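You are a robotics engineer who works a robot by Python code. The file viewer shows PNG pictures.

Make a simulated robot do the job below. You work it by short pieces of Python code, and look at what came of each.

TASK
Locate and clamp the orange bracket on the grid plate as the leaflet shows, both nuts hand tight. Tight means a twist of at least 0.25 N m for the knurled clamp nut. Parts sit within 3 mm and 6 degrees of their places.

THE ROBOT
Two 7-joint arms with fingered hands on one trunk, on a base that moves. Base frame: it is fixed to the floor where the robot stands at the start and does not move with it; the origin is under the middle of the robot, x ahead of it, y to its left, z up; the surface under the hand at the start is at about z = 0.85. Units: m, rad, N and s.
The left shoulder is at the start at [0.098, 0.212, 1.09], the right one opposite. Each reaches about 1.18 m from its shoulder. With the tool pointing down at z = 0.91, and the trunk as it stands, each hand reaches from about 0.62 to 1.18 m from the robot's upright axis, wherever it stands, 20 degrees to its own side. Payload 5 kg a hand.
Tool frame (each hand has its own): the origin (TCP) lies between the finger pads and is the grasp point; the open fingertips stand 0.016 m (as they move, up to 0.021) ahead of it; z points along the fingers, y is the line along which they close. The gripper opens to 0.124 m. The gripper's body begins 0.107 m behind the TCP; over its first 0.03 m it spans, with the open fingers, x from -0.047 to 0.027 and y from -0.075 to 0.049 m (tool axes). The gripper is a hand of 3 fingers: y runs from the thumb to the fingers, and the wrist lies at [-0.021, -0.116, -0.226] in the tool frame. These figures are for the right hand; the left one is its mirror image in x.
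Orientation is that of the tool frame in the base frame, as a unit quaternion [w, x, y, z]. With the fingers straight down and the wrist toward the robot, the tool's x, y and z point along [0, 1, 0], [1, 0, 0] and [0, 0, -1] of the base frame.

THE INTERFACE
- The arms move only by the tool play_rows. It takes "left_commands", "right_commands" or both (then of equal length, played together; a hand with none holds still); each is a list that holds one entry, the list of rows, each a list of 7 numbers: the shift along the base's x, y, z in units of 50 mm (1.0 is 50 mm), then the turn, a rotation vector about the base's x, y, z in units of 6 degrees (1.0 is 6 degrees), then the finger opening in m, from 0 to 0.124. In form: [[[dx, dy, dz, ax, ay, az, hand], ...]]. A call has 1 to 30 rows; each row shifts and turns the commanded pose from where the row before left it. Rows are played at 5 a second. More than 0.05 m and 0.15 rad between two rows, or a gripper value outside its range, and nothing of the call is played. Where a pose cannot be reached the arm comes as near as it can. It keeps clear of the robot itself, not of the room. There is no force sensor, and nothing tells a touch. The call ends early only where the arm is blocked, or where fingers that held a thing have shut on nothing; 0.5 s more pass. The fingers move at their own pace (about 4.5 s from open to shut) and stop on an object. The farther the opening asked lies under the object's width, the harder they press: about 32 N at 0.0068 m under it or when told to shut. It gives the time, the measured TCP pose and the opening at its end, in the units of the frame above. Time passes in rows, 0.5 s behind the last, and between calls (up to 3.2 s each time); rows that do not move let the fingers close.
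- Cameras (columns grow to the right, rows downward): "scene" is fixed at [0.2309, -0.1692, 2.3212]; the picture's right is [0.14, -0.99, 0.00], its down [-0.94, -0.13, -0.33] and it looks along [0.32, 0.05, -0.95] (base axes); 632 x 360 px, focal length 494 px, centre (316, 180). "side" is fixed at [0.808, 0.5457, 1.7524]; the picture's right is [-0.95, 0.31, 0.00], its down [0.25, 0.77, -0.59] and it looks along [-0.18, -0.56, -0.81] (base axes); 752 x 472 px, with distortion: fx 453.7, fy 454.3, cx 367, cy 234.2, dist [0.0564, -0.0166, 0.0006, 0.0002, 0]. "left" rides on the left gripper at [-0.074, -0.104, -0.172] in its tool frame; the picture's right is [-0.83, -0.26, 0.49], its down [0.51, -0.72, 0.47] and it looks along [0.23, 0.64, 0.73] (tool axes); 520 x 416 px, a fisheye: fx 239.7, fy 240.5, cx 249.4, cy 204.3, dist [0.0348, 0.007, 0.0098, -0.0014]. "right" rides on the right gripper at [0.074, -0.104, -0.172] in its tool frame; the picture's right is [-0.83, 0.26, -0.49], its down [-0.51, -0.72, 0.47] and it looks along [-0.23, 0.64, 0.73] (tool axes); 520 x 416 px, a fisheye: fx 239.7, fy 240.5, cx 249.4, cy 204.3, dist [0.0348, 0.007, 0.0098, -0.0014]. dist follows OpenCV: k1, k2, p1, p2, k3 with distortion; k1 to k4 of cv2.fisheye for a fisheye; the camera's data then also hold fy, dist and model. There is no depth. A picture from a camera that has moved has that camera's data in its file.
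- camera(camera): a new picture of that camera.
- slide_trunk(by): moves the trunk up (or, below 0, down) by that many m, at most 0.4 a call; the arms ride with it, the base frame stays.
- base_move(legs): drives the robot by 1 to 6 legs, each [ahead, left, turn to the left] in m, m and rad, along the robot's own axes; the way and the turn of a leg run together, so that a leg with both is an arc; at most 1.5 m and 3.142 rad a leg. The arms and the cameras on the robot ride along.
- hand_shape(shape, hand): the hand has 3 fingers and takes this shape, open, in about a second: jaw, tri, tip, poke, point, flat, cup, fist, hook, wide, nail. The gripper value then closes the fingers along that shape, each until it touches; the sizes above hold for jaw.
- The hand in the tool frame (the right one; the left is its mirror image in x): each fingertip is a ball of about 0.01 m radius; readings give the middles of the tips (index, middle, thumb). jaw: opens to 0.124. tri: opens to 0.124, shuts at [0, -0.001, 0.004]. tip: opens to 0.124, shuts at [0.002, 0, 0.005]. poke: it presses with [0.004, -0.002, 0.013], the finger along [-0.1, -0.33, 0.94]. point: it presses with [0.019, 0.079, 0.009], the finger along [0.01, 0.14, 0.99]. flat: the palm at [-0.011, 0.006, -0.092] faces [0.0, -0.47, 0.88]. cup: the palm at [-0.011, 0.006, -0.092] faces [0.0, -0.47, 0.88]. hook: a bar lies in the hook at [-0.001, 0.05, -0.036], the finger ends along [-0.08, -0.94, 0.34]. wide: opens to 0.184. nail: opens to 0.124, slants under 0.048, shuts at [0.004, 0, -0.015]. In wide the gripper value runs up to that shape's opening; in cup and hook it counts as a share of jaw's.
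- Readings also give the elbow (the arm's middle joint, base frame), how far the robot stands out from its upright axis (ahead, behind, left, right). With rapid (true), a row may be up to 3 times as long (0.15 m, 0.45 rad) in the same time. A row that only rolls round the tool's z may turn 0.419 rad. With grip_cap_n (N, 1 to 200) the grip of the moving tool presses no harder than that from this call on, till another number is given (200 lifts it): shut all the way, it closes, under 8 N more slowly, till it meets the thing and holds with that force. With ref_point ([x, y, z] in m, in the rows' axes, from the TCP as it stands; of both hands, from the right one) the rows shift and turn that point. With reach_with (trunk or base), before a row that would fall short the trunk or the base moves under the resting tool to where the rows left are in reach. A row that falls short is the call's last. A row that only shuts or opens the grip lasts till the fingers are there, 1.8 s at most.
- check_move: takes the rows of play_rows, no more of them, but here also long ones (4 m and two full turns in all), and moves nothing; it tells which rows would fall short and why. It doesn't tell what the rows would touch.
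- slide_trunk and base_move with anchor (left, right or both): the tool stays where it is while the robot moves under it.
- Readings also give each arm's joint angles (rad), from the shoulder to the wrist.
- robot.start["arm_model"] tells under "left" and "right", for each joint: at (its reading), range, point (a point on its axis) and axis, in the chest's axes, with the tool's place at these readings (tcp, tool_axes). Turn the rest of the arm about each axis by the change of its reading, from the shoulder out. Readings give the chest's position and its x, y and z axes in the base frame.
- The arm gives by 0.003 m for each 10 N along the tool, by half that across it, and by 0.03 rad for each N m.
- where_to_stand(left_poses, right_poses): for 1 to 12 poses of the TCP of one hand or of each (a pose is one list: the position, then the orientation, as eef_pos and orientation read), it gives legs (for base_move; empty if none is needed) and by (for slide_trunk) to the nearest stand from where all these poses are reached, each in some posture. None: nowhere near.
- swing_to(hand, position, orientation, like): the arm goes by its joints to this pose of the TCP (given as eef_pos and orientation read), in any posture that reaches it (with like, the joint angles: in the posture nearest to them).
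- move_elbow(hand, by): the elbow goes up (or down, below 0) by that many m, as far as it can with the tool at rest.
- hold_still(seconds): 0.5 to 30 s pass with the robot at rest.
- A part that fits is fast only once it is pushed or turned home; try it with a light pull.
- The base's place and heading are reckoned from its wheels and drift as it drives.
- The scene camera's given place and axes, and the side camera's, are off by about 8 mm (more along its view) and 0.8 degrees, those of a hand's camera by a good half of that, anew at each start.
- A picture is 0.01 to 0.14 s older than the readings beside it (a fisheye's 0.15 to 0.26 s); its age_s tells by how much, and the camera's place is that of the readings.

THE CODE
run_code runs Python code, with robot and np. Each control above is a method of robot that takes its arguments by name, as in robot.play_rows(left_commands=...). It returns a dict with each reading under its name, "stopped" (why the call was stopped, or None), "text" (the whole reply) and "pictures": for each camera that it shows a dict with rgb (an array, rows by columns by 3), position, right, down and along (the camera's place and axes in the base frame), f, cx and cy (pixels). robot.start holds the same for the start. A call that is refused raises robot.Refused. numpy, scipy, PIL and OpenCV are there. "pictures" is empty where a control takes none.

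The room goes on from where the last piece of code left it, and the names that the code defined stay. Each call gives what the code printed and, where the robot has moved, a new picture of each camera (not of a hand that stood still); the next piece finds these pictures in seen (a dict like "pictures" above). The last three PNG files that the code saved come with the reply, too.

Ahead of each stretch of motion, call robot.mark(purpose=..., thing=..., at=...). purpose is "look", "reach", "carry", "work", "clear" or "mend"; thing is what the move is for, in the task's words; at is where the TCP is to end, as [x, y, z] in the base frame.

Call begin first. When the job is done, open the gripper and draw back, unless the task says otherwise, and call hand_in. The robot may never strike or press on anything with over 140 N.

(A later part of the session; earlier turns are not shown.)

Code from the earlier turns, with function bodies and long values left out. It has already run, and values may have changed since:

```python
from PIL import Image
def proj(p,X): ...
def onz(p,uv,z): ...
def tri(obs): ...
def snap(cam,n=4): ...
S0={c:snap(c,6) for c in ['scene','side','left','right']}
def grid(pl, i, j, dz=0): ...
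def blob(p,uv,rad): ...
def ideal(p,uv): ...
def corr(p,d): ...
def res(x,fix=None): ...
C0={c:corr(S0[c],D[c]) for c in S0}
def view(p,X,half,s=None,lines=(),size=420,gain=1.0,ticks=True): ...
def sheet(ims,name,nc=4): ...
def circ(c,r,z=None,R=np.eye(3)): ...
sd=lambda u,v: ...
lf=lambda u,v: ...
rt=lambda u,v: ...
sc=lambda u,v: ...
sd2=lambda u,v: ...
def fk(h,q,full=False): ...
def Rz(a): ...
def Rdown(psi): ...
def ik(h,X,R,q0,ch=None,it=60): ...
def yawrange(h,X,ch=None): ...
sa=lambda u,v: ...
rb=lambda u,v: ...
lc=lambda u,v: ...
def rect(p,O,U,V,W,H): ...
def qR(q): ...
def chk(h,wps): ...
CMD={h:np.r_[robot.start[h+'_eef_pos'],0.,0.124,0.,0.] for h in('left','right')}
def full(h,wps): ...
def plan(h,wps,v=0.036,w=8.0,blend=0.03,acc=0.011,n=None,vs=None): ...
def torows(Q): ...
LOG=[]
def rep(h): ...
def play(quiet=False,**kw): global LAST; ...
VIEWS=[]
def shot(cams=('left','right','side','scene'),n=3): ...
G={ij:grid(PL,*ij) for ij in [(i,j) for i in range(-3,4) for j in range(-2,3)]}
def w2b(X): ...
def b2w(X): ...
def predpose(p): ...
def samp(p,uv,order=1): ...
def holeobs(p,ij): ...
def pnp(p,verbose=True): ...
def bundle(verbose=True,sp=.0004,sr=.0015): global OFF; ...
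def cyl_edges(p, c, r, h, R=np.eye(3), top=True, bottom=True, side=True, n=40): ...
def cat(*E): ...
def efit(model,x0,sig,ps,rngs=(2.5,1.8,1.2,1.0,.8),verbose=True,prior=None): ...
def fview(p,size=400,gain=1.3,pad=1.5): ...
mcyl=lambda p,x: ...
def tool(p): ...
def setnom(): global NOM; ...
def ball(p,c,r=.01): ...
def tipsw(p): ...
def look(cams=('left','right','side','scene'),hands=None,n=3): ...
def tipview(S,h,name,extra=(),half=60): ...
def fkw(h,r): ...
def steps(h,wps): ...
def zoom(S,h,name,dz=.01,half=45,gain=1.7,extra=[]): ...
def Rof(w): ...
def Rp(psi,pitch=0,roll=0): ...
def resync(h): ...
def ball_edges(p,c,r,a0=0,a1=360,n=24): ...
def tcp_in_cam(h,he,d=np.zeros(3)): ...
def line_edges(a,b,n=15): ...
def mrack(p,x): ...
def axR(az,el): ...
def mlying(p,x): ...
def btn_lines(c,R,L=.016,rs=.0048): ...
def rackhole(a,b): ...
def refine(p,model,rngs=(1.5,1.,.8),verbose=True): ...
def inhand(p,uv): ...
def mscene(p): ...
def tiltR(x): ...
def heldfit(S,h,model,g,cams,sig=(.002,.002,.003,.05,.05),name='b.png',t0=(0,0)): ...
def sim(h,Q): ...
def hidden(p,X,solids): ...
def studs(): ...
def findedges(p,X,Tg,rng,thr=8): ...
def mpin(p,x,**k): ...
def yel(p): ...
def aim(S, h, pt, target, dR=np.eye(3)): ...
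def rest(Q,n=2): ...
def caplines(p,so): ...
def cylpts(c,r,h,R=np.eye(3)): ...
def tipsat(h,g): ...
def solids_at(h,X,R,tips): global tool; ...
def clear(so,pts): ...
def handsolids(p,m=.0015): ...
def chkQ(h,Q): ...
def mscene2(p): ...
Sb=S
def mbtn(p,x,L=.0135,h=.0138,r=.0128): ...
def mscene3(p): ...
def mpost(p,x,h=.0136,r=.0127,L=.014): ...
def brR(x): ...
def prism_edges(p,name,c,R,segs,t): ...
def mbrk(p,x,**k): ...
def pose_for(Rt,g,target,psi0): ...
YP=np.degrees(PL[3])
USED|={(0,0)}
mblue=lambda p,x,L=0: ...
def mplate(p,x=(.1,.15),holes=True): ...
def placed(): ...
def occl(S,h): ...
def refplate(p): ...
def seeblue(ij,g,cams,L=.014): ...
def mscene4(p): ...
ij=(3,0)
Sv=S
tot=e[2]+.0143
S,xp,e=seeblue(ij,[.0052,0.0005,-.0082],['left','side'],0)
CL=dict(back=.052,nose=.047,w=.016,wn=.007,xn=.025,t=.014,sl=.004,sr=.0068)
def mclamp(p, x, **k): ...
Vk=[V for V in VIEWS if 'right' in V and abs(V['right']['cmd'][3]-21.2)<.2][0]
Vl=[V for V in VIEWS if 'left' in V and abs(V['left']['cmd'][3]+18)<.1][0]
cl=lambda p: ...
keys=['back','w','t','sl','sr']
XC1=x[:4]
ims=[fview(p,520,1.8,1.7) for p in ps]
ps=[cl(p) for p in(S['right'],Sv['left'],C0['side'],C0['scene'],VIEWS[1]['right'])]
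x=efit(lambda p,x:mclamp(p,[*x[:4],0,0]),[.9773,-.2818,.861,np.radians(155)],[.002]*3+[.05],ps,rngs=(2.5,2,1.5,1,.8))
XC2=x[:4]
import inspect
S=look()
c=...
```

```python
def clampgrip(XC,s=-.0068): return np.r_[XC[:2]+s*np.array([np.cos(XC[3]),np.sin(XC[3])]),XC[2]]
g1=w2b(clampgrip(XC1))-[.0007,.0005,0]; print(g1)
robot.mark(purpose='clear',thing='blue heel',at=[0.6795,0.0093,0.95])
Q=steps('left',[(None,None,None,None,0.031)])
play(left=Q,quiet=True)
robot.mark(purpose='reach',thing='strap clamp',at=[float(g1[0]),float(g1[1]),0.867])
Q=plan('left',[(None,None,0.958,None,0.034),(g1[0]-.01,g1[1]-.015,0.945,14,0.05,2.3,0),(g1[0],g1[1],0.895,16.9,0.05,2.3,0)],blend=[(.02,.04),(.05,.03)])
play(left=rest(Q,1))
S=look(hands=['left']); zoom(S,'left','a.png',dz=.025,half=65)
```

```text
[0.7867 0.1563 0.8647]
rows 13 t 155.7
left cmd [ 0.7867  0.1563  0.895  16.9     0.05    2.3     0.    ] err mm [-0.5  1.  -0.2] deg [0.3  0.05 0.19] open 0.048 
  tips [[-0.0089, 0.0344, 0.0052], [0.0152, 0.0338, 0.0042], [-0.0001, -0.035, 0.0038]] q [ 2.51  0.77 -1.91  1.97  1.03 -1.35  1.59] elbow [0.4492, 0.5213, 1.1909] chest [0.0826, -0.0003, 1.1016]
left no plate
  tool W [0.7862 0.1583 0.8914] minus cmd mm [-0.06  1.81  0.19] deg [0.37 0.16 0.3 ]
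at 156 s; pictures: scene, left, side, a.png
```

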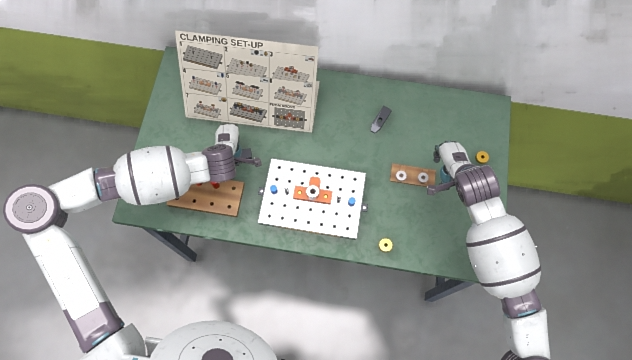

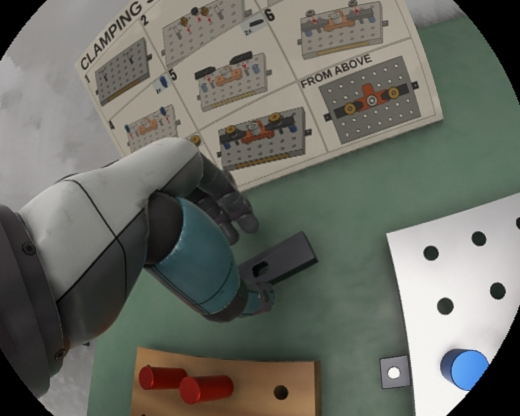

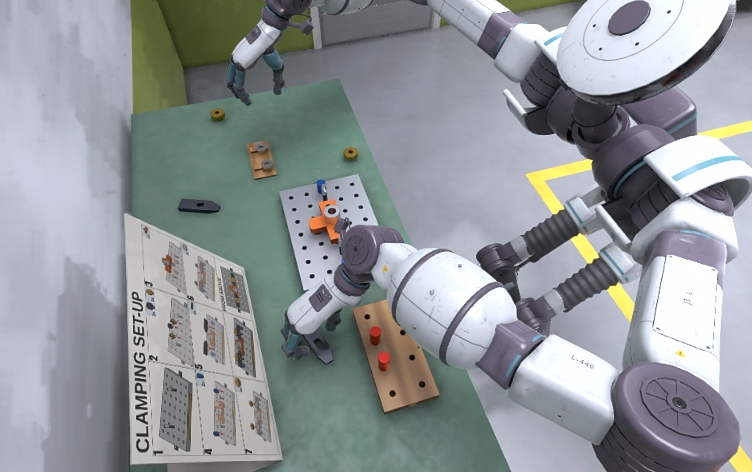

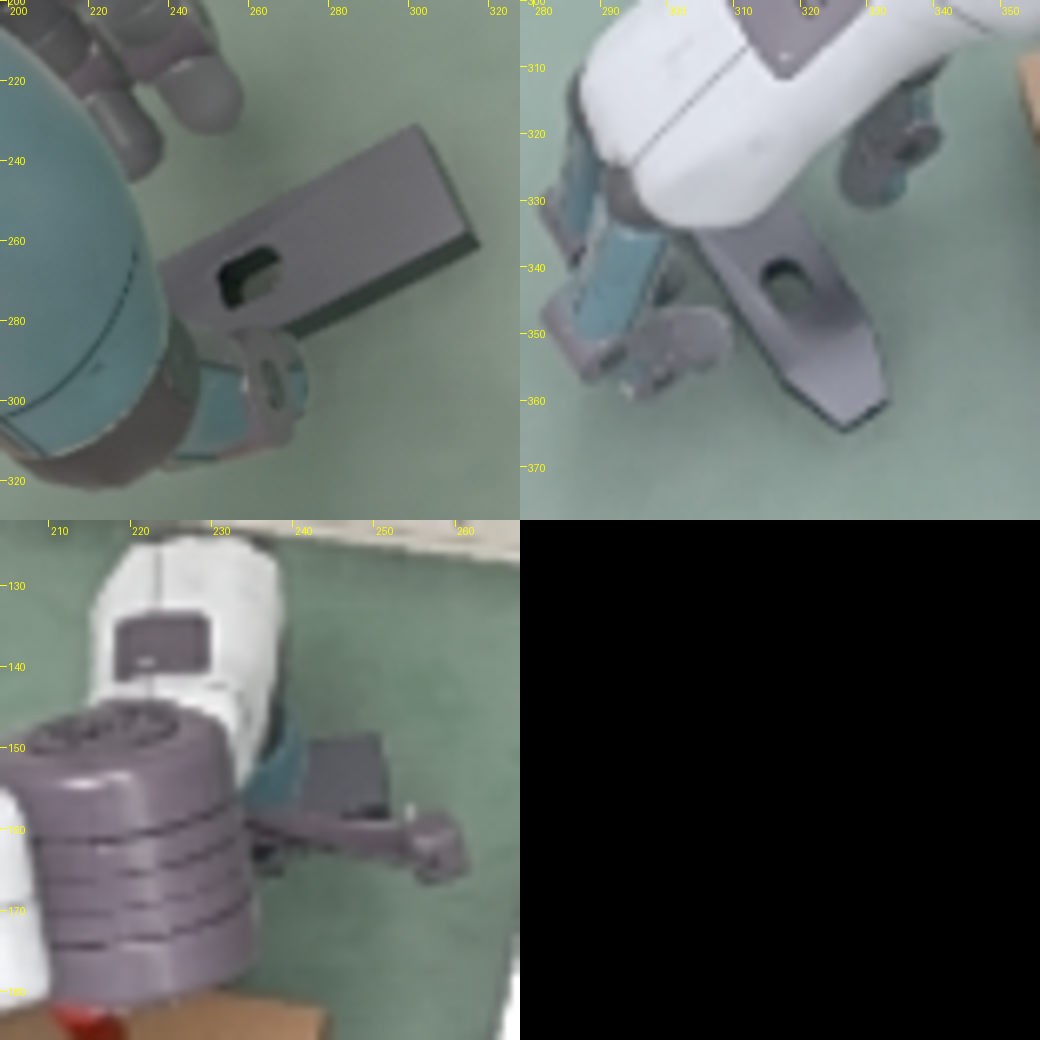

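```python
SL=S
sheet([view(S['left'],[372,98],58,size=700,gain=1.4),view(S['left'],[262,138],55,size=700,gain=1.4),view(S['left'],[232,80],50,size=700,gain=1.2),view(S['left'],[342,32],50,size=700,gain=1.2)],'a.png',2)
```

```text
at 156 s; pictures: a.png
```

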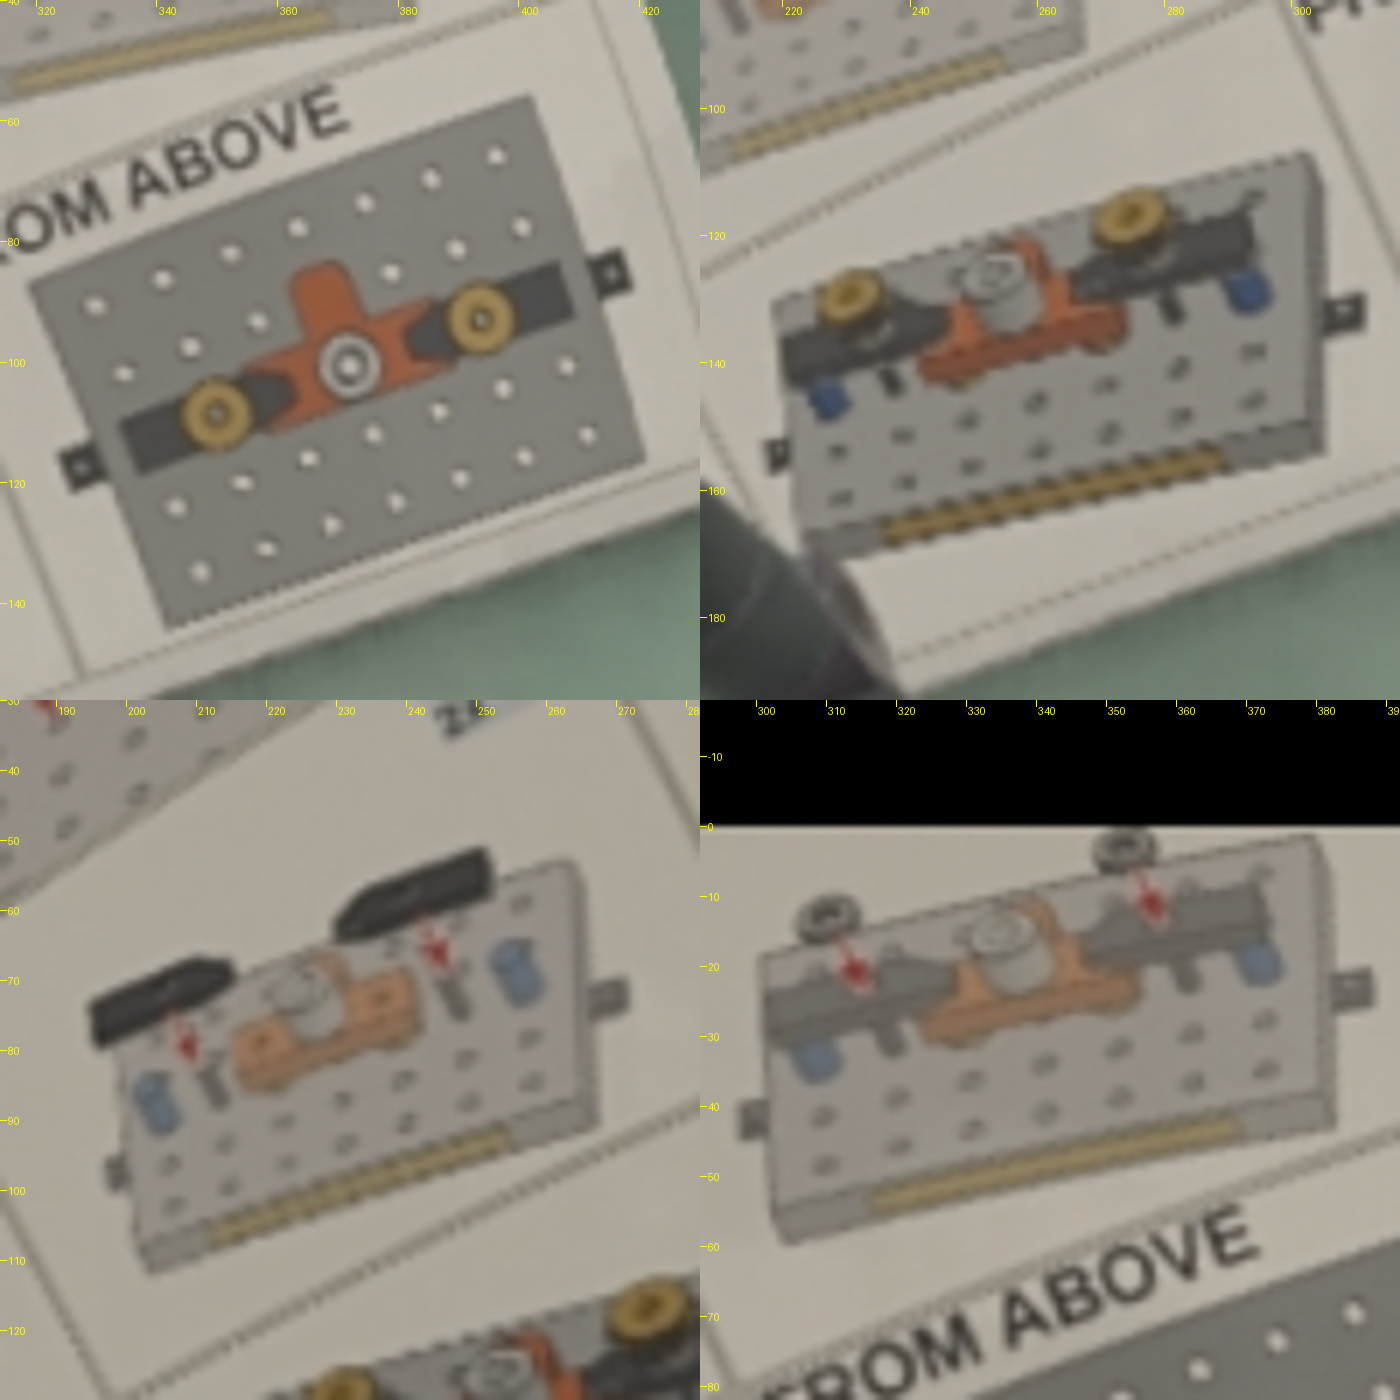

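```python
occl(S,'left'); p=S['left']; refplate(p); pl=fview(p,600,1.3,1.1)
print({ij:holeobs(p,ij) for ij in[(3,1),(3,2),(2,1),(2,2)]})
mc2=lambda p,x:mclamp(p,[*x[:4],0,0],back=x[4],w=x[5],t=x[6],sl=x[7],sr=x[8])
ps=[p,cl(VIEWS[-2]['side']),cl(S0['scene'] if 'scene' in S0 else C0['scene'])]
x=efit(mc2,[*XC1,CL['back'],CL['w'],CL['t'],CL['sl'],CL['sr']],[.003,.003,.002,.05,.003,.002,.003,.002,.002],ps)
print(np.degrees(x[3]))
sheet([pl]+[fview(q,600,1.6,1.2) for q in ps],'a.png',2)
```

```text
refine [ 0.56  0.32 -0.83  2.54  0.7  -2.24] 62 / 67 tool [0.7873 0.1583 0.8907] minus cmd [ 1.    1.81 -0.58]
{(3, 1): (array([445.3683, 306.2165]), np.float64(5.948724718097204)), (3, 2): (array([431.0953, 253.1403]), np.float64(5.886889296466029)), (2, 1): None, (2, 2): (array([478.984 , 238.6975]), np.float64(5.877262275880607))}
fit [ 785.13  163.58  861.75 1867.99   52.84   15.81   12.97    3.03    6.57] +- [0.13 0.18 0.24 3.31 0.2  0.07 0.31 0.33 0.2 ] ['50/73', '50/59', '19/73']
107.02788681383895
at 156 s; pictures: a.png
```

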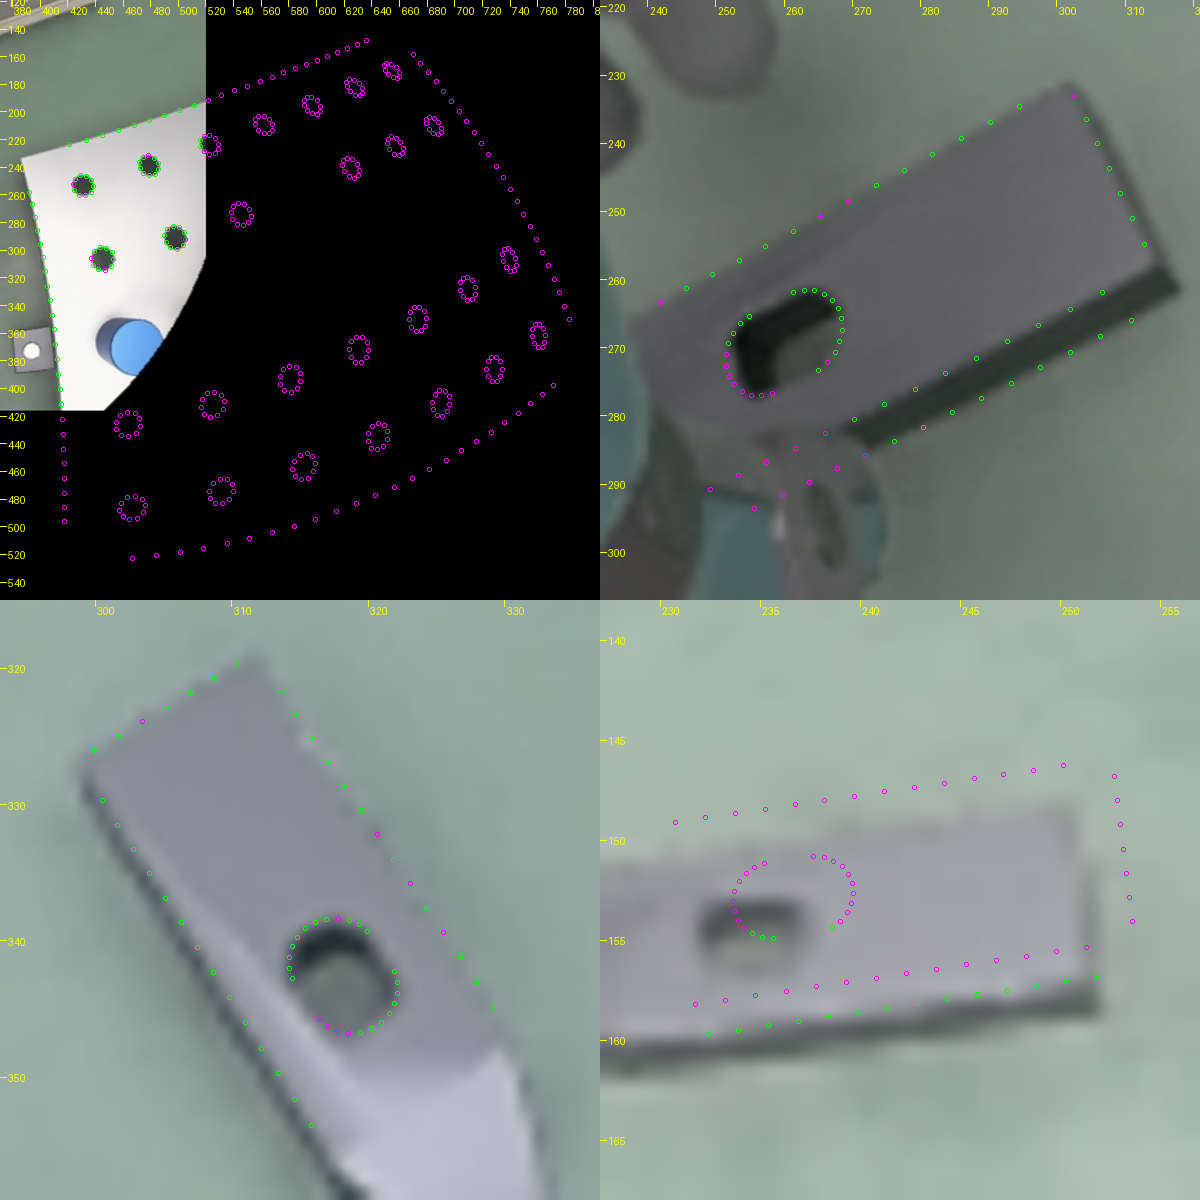

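```python
x=efit(mc2,x,[.003,.003,.002,.05,.003,.002,.003,.002,.002],ps[:2]); XC1=x[:4].copy(); CL.update(back=x[4],w=x[5],t=x[6],sl=x[7],sr=x[8],nose=.043)
X,R=tool(p); d=clampgrip(XC1,-.0075)-X; print(d)
tg=CMD['left'][:3]+d; tg[2]=0.8675
robot.mark(purpose='reach',thing='strap clamp',at=tg.tolist())
Q=plan('left',[(tg[0],tg[1],0.873,17,0.042),(None,None,tg[2])],vs=[.012,.004],blend=.002)
play(left=rest(Q,1))
S=look(hands=['left']); occl(S,'left'); refplate(S['left']); zoom(S,'left','a.png',dz=.008,half=55)
```

```text
fit [ 785.14  163.57  861.78 1867.14   52.83   15.81   12.83    3.04    6.57] +- [0.13 0.19 0.25 3.47 0.21 0.07 0.33 0.36 0.22] ['51/73', '48/59']
[ 0.     -0.0019 -0.0289]
rows 5 t 157.2
left cmd [ 0.7867  0.1544  0.8675 17.      0.042   2.3     0.    ] err mm [0.6 1.  0.6] deg [0.21 0.12 0.25] open 0.0416 
  tips [[-0.0075, 0.0304, 0.0051], [0.0153, 0.0308, 0.0046], [-0.001, -0.0312, 0.0023]] q [ 2.47  0.77 -1.91  1.97  0.99 -1.34  1.62] elbow [0.4574, 0.5183, 1.1778] chest [0.0825, -0.0002, 1.1016]
left no plate
  tool W [0.787  0.1546 0.8636] minus cmd mm [ 0.65  0.03 -0.16] deg [0.29 0.17 0.11]
refine [-0.04  1.4   0.8   0.59 -0.04 -1.76] 57 / 62 tool [0.7871 0.1559 0.8644] minus cmd [0.73 1.35 0.64]
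at 157 s; pictures: scene, left, side, a.png
```

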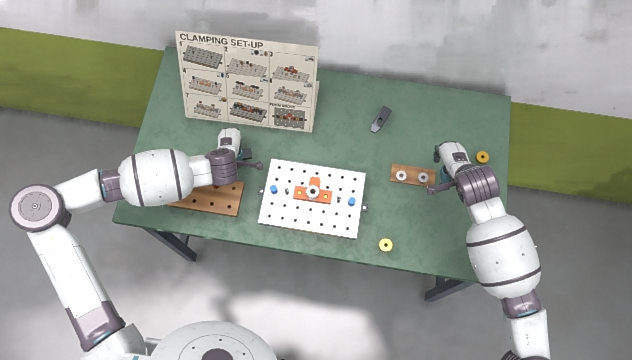

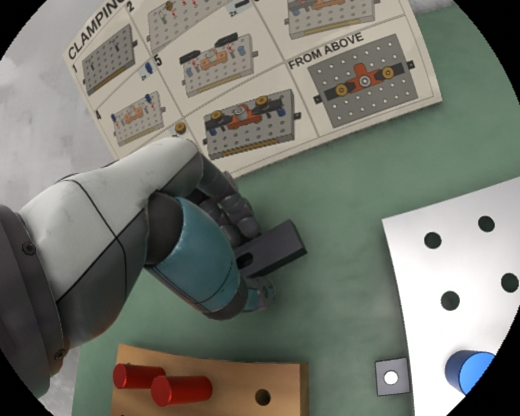

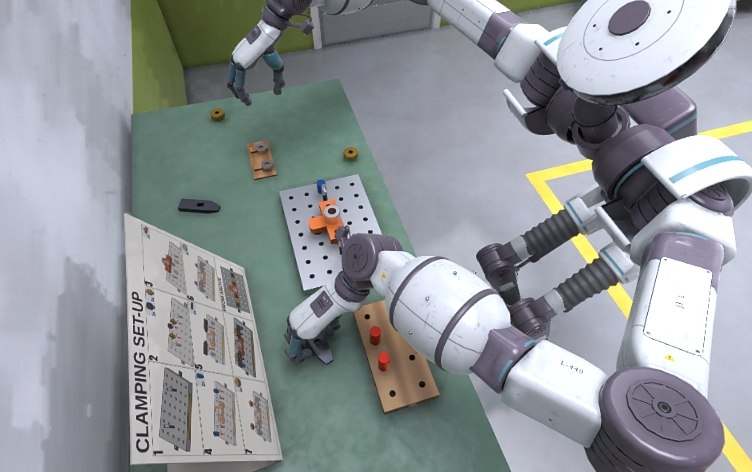

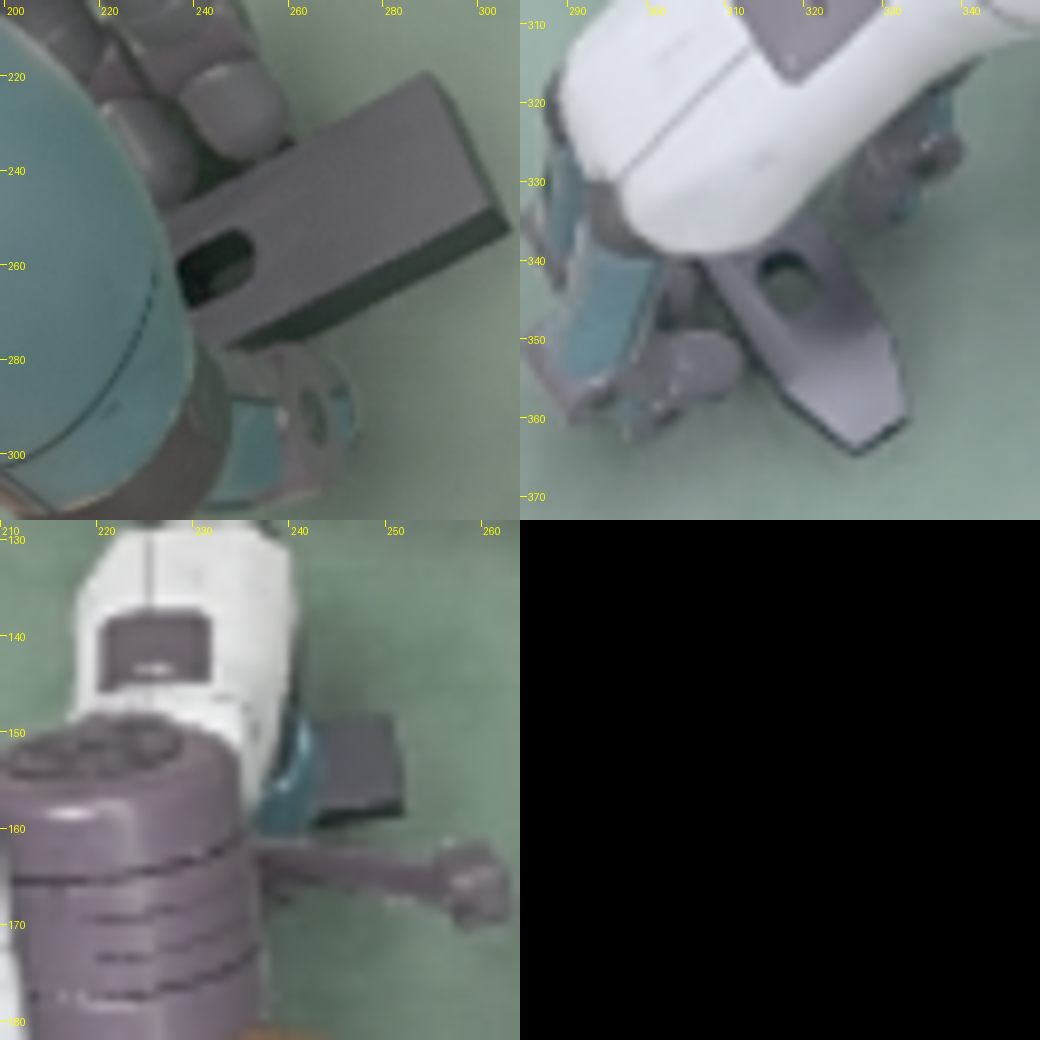

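```python
def clampfit(S,h,x0,cams,sig=(.003,.003,.003,.05,.08,.08),name='b.png',rngs=(2.5,1.8,1.2,1,.8)):
    ps=[S[c] for c in cams]; x=efit(mclamp,x0,sig,ps,rngs=rngs); X,R=tool(S[h])
    print('in tool',(R.T@(x[:3]-X)*1e3).round(2),'yaw/tilt deg',np.degrees(x[3:6]).round(2),'tips in clamp frame',((X+np.array(S[h]['tips'])@R.T-x[:3])@brR(x)*1e3).round(1).tolist())
    sheet([fview(p,520,1.6,1.3) for p in ps],name); return x
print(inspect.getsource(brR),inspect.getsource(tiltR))
x=clampfit(S,'left',[*XC1,0,0],['left','side'],sig=(.003,.003,.003,.05,1e-4,1e-4))
robot.mark(purpose='reach',thing='strap clamp',at=[0.7867,0.1544,0.8667])
Q=steps('left',[(None,None,0.8667),(None,None,None,None,0)])
play(left=rest(Q,3),grip_cap_n=12)
S=look(hands=['left']); occl(S,'left'); refplate(S['left']); zoom(S,'left','a.png',dz=.008,half=55)
x=clampfit(S,'left',x,['left','side'])
```

```text
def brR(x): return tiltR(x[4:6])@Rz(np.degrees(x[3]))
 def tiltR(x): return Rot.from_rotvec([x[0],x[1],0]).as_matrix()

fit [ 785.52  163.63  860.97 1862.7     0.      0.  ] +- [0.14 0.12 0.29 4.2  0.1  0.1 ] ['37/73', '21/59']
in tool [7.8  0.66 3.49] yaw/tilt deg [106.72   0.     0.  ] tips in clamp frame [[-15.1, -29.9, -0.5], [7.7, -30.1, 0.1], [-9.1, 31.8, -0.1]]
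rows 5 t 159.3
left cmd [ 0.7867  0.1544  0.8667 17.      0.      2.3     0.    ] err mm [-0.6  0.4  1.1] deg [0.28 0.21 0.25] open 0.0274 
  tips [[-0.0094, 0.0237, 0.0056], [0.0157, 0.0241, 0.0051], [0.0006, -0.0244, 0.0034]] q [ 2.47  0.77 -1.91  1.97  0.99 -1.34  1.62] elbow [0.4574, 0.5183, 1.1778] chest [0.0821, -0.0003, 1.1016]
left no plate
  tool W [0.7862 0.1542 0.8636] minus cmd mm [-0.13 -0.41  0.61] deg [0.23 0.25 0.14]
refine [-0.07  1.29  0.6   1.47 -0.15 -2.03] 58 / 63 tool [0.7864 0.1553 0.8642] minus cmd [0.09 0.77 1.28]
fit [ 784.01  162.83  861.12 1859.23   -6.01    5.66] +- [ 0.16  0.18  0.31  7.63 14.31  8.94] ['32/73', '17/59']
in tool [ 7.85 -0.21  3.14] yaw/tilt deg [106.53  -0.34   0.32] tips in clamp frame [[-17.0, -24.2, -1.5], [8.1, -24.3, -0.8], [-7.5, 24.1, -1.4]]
at 159 s; pictures: scene, left, side, a.png, b.png
```

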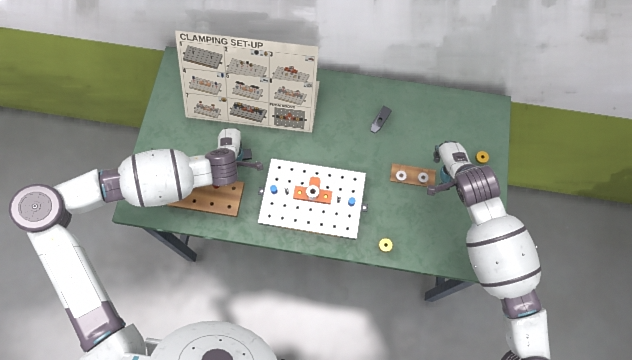

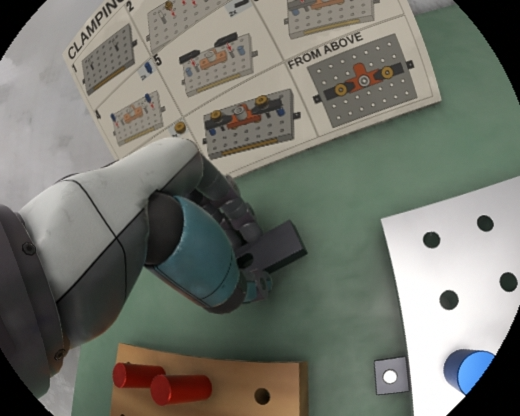

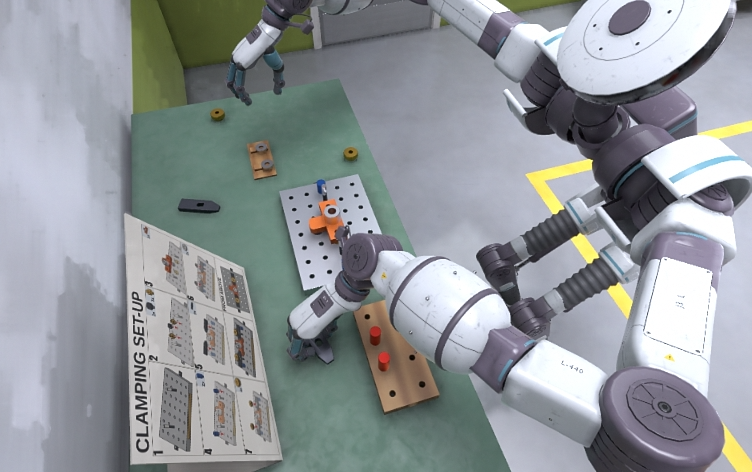

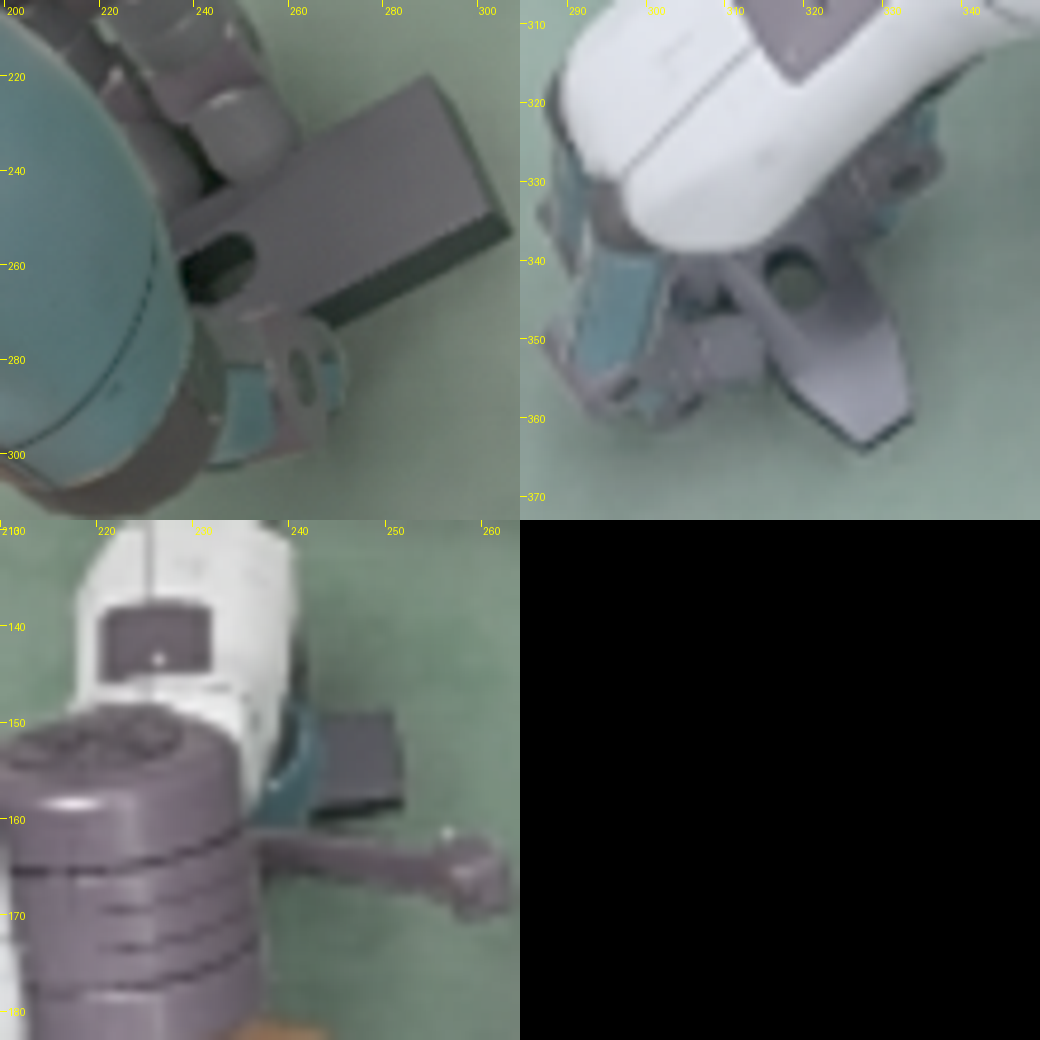

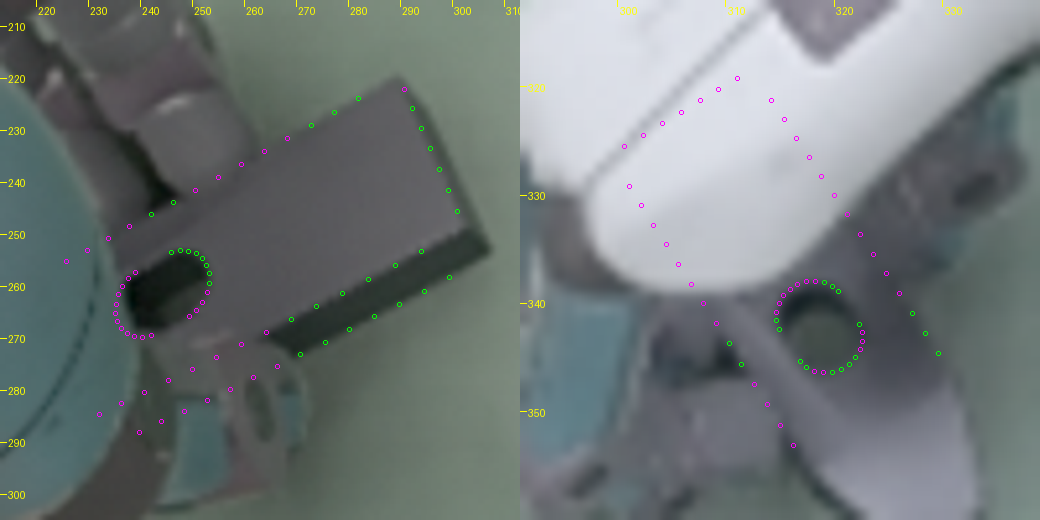

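```python
xg=x.copy()
robot.mark(purpose='carry',thing='strap clamp',at=[0.678,-0.193,0.925])
Q=steps('left',[(None,None,z) for z in (0.8682,0.870,0.872,0.875,0.879)])
play(left=rest(Q,1))
S=look(hands=['left']); occl(S,'left'); refplate(S['left']); zoom(S,'left','a.png',dz=.008,half=55)
x=clampfit(S,'left',x+[0,0,.011,0,0,0],['left','side'],rngs=(4,2.5,1.8,1.2,1,.8))
```

```text
rows 6 t 160.7
left cmd [ 0.7867  0.1544  0.879  17.      0.      2.3     0.    ] err mm [-0.6  1.3 -0.8] deg [0.46 0.08 0.16] open 0.0268 
  tips [[-0.0084, 0.0243, 0.0048], [0.0164, 0.0249, 0.0056], [0.0006, -0.0244, 0.0034]] q [ 2.49  0.77 -1.92  1.97  1.01 -1.34  1.61] elbow [0.4565, 0.5195, 1.1859] chest [0.0829, -0.0002, 1.1014]
left no plate
  tool W [0.7865 0.1556 0.8749] minus cmd mm [ 0.13  0.97 -0.33] deg [0.35 0.08 0.1 ]
refine [ 0.72  0.2  -1.28  0.8  -1.56 -2.22] 61 / 64 tool [0.7873 0.1559 0.8738] minus cmd [ 1.01  1.33 -1.44]
fit [ 785.06  163.43  870.8  1848.33  -16.01   10.27] +- [ 0.16  0.22  0.34  8.77 16.26 10.47] ['33/73', '23/59']
in tool [ 7.84 -0.08  3.06] yaw/tilt deg [105.9   -0.92   0.59] tips in clamp frame [[-15.7, -24.8, -0.6], [9.2, -24.9, -1.0], [-7.8, 24.1, -1.9]]
at 161 s; pictures: scene, left, side, a.png, b.png
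```

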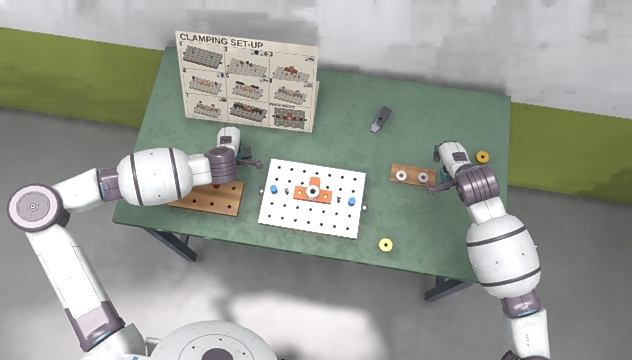

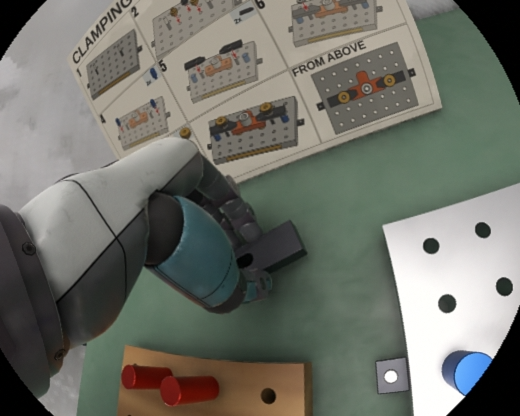

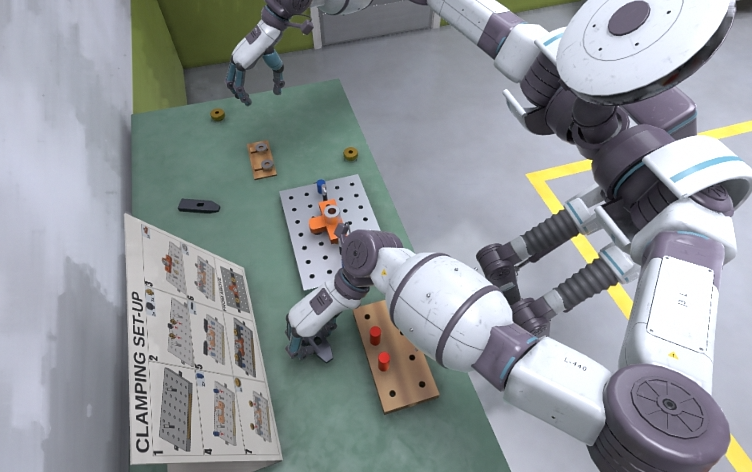

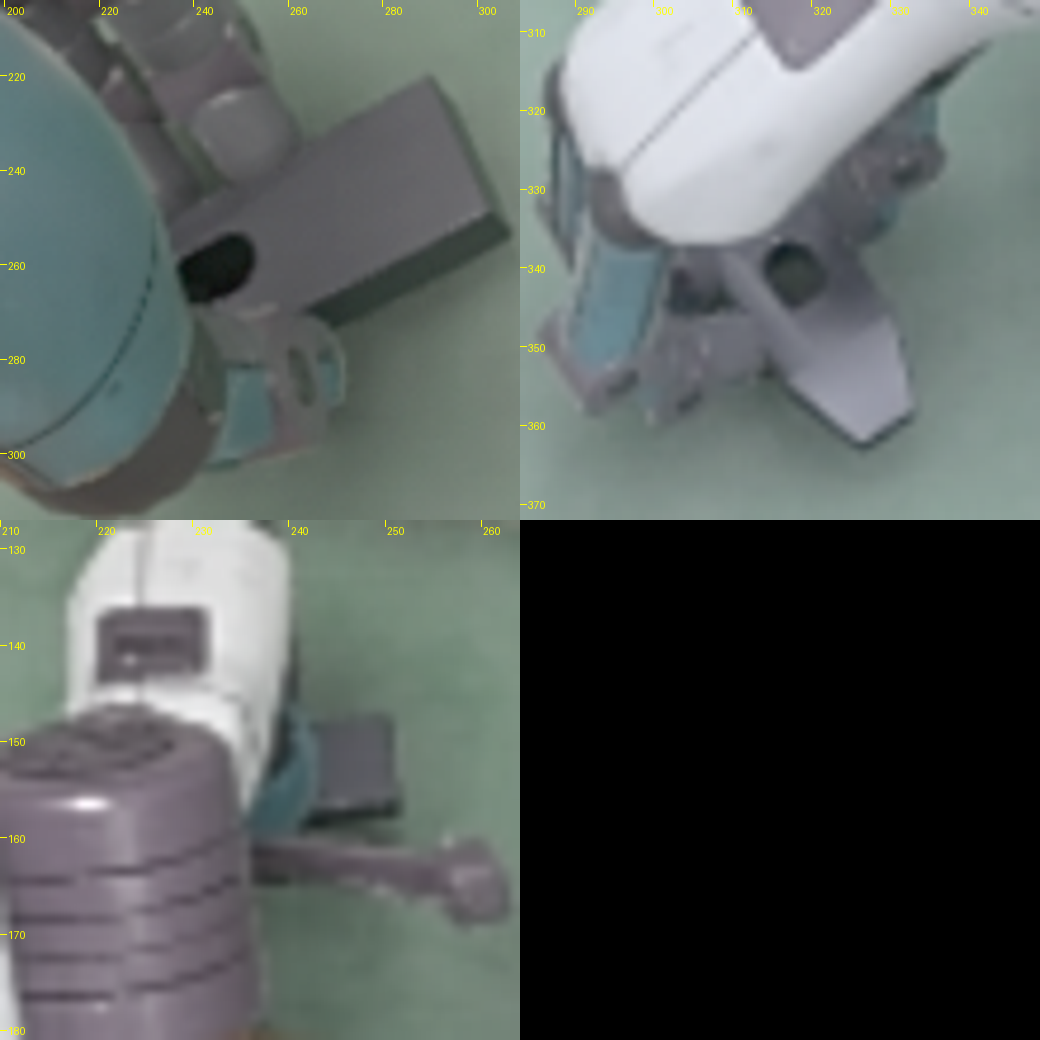

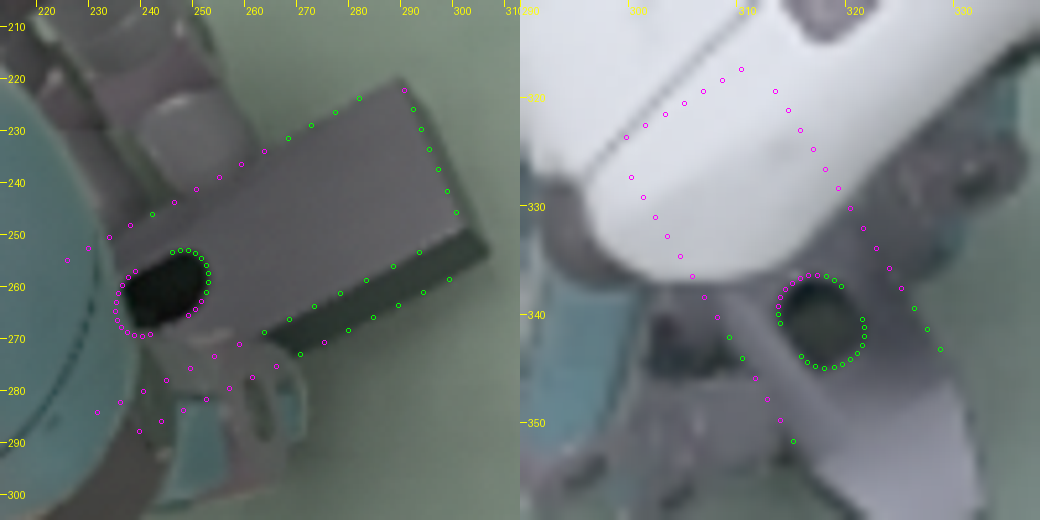

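```python
X,R=tool(S['left']); gC=R.T@(x[:3]-X); RC=R.T@brR([*x[:3],np.radians(106.4),-.008,.006])
def place_pose(g,Rrel,target,yawdeg,psi0):
    Rt=Rz(yawdeg)@Rrel.T; return pose_for(Rt,g,target,psi0)
yp=np.degrees(YP) if abs(YP)<.1 else YP; print(YP,yp)
w=place_pose(gC,RC,[*G[(-2,0)][:2],0.9535],90+yp,0); w[0]-=.0007; w[1]-=.0007; w[2]+=.0007; print(w)
robot.mark(purpose='carry',thing='strap clamp',at=[float(w[0]),float(w[1]),0.925])
Q=plan('left',[(0.783,0.13,0.965,15),(w[0]+.02,w[1]+.015,0.985,w[3],None,w[5],w[6]),w],v=.03,acc=.008,blend=[(.05,.06),(.06,.025)])
print(len(Q)); 
play(left=rest(Q,2))
S=look(hands=['left']); occl(S,'left'); zoom(S,'left','a.png',dz=.015,half=65)
def xfrom(S,h,g,Rrel):
    X,R=tool(S[h]); Rc=R@Rrel; z=Rc[:,2]; t=np.array([-z[1],z[0]]); e=(tiltR(t).T@Rc)[:,0]; return np.r_[X+R@g,np.arctan2(e[1],e[0]),t]
x=clampfit(S,'left',xfrom(S,'left',gC,RC),['left','side'])
print('stud',G[(-2,0)])
```

```text
-0.8578708113508001 -0.8578708113508001
[np.float64(0.6773279836057366), np.float64(-0.19407499147091792), np.float64(0.960910799050422), np.float64(-0.06510322031364994), None, np.float64(2.90404140206142), np.float64(0.6560236701510705)]
20
rows 21 t 165.0
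left cmd [ 0.6773 -0.1941  0.9609 -0.0651  0.      2.904   0.656 ] err mm [-0.4  0.9 -1.9] deg [ 0.31 -0.02  0.3 ] open 0.0262 
  tips [[-0.0084, 0.0243, 0.0048], [0.015, 0.0234, 0.0051], [0.0006, -0.0244, 0.0034]] q [ 2.57  0.17 -1.74  1.88  1.19 -1.48  1.75] elbow [0.5469, 0.2576, 1.2579] chest [0.083, -0.0003, 1.1014]
left holes 13 / 13 rad 5.64 med px 0.052 d mm [ 1.23 -0.5  -0.11] mrad [-3.8 -1.1  1.6]
  tool W [ 0.6778 -0.1933  0.9561] minus cmd mm [ 0.84  0.56 -1.08] deg [0.47 0.1  0.35]
fit [ 678.17 -185.61  951.58 1569.28    3.72  -10.02] +- [ 0.18  0.12  0.27  6.38 10.11  9.06] ['30/73', '39/59']
in tool [7.63 0.17 4.68] yaw/tilt deg [89.91  0.21 -0.57] tips in clamp frame [[-15.9, -24.2, 0.6], [7.5, -23.2, 0.6], [-7.2, 24.5, 0.2]]
stud [ 0.6778 -0.1853  0.872 ]
at 165 s; pictures: scene, left, side, a.png, b.png
```

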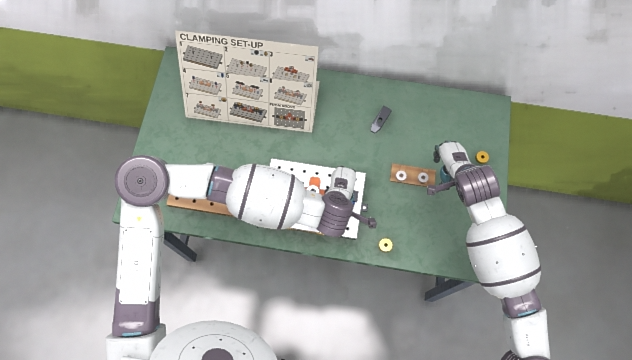

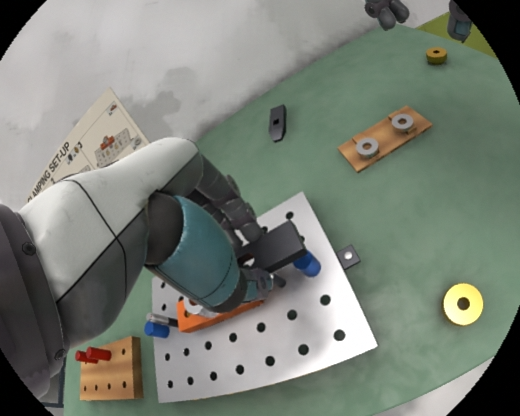

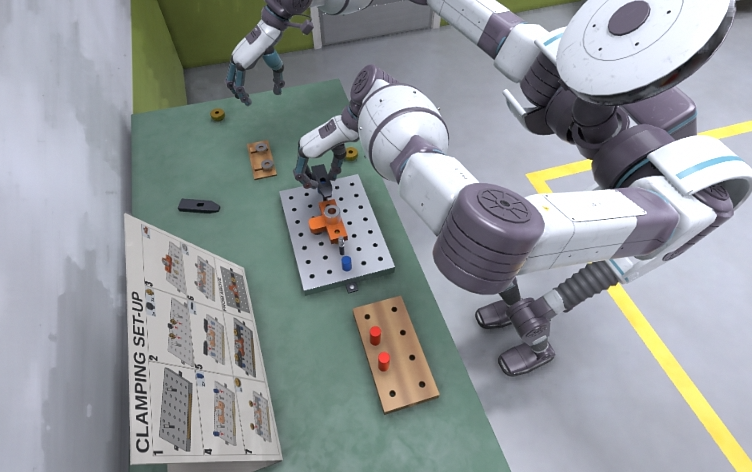

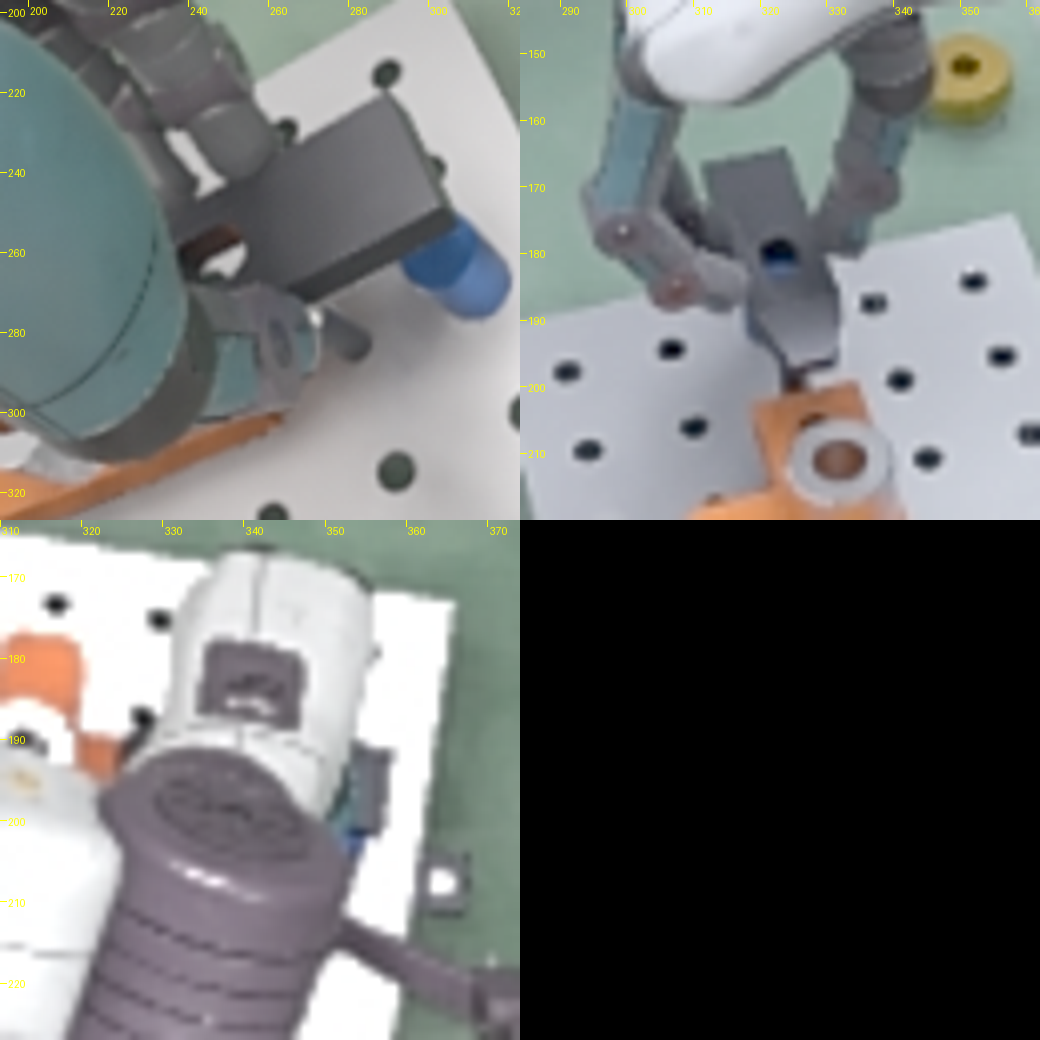

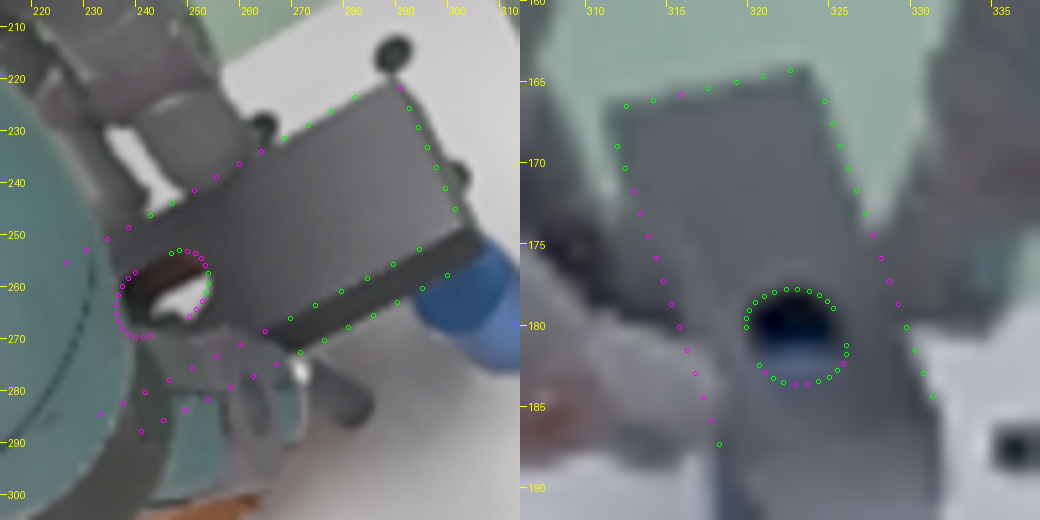

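```python
Sh=S; xh=x.copy()
w=aim(S,'left',x[:3]+[-.0002,-.0002,.0004],[*G[(-2,0)][:2],0.9505],Rz(-.6)); print(w)
Q=steps('left',[w,(None,None,w[2]-.003),(None,None,w[2]-.006),(None,None,w[2]-.009)])
play(left=rest(Q,1))
S=look(hands=['left']); occl(S,'left'); zoom(S,'left','a.png',dz=.01,half=60)
x=clampfit(S,'left',xfrom(S,'left',gC+[0,0,.001],RC),['left','side'])
```

```text
[np.float64(0.6770335426937486), np.float64(-0.19358790920549834), np.float64(0.9594343626275941), np.float64(-0.66510322031365), None, np.float64(2.90404140206142), np.float64(0.6560236701510707)]
rows 5 t 166.1
left cmd [ 0.677  -0.1936  0.9504 -0.6651  0.      2.904   0.656 ] err mm [-1.6  1.1 -0.6] deg [ 0.16 -0.01  0.33] open 0.0262 
  tips [[-0.0084, 0.0243, 0.0048], [0.015, 0.0234, 0.0051], [0.0006, -0.0244, 0.0034]] q [ 2.55  0.18 -1.75  1.88  1.18 -1.47  1.75] elbow [0.549, 0.2614, 1.2538] chest [0.083, -0.0002, 1.1014]
left holes 13 / 13 rad 5.65 med px 0.037 d mm [ 1.91 -0.    0.55] mrad [-2.2 -0.8  0.7]
  tool W [ 0.6779 -0.1928  0.9481] minus cmd mm [1.2  0.6  1.39] deg [0.48 0.13 0.45]
fit [ 678.38 -184.88  943.46 1566.32   16.67  -14.77] +- [0.19 0.12 0.29 6.09 9.26 9.05] ['34/73', '31/59']
in tool [7.84 0.25 4.79] yaw/tilt deg [89.74  0.96 -0.85] tips in clamp frame [[-16.2, -24.1, 0.8], [7.2, -23.1, 0.5], [-7.3, 24.7, 0.5]]
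at 166 s; pictures: scene, left, side, a.png, b.png
```

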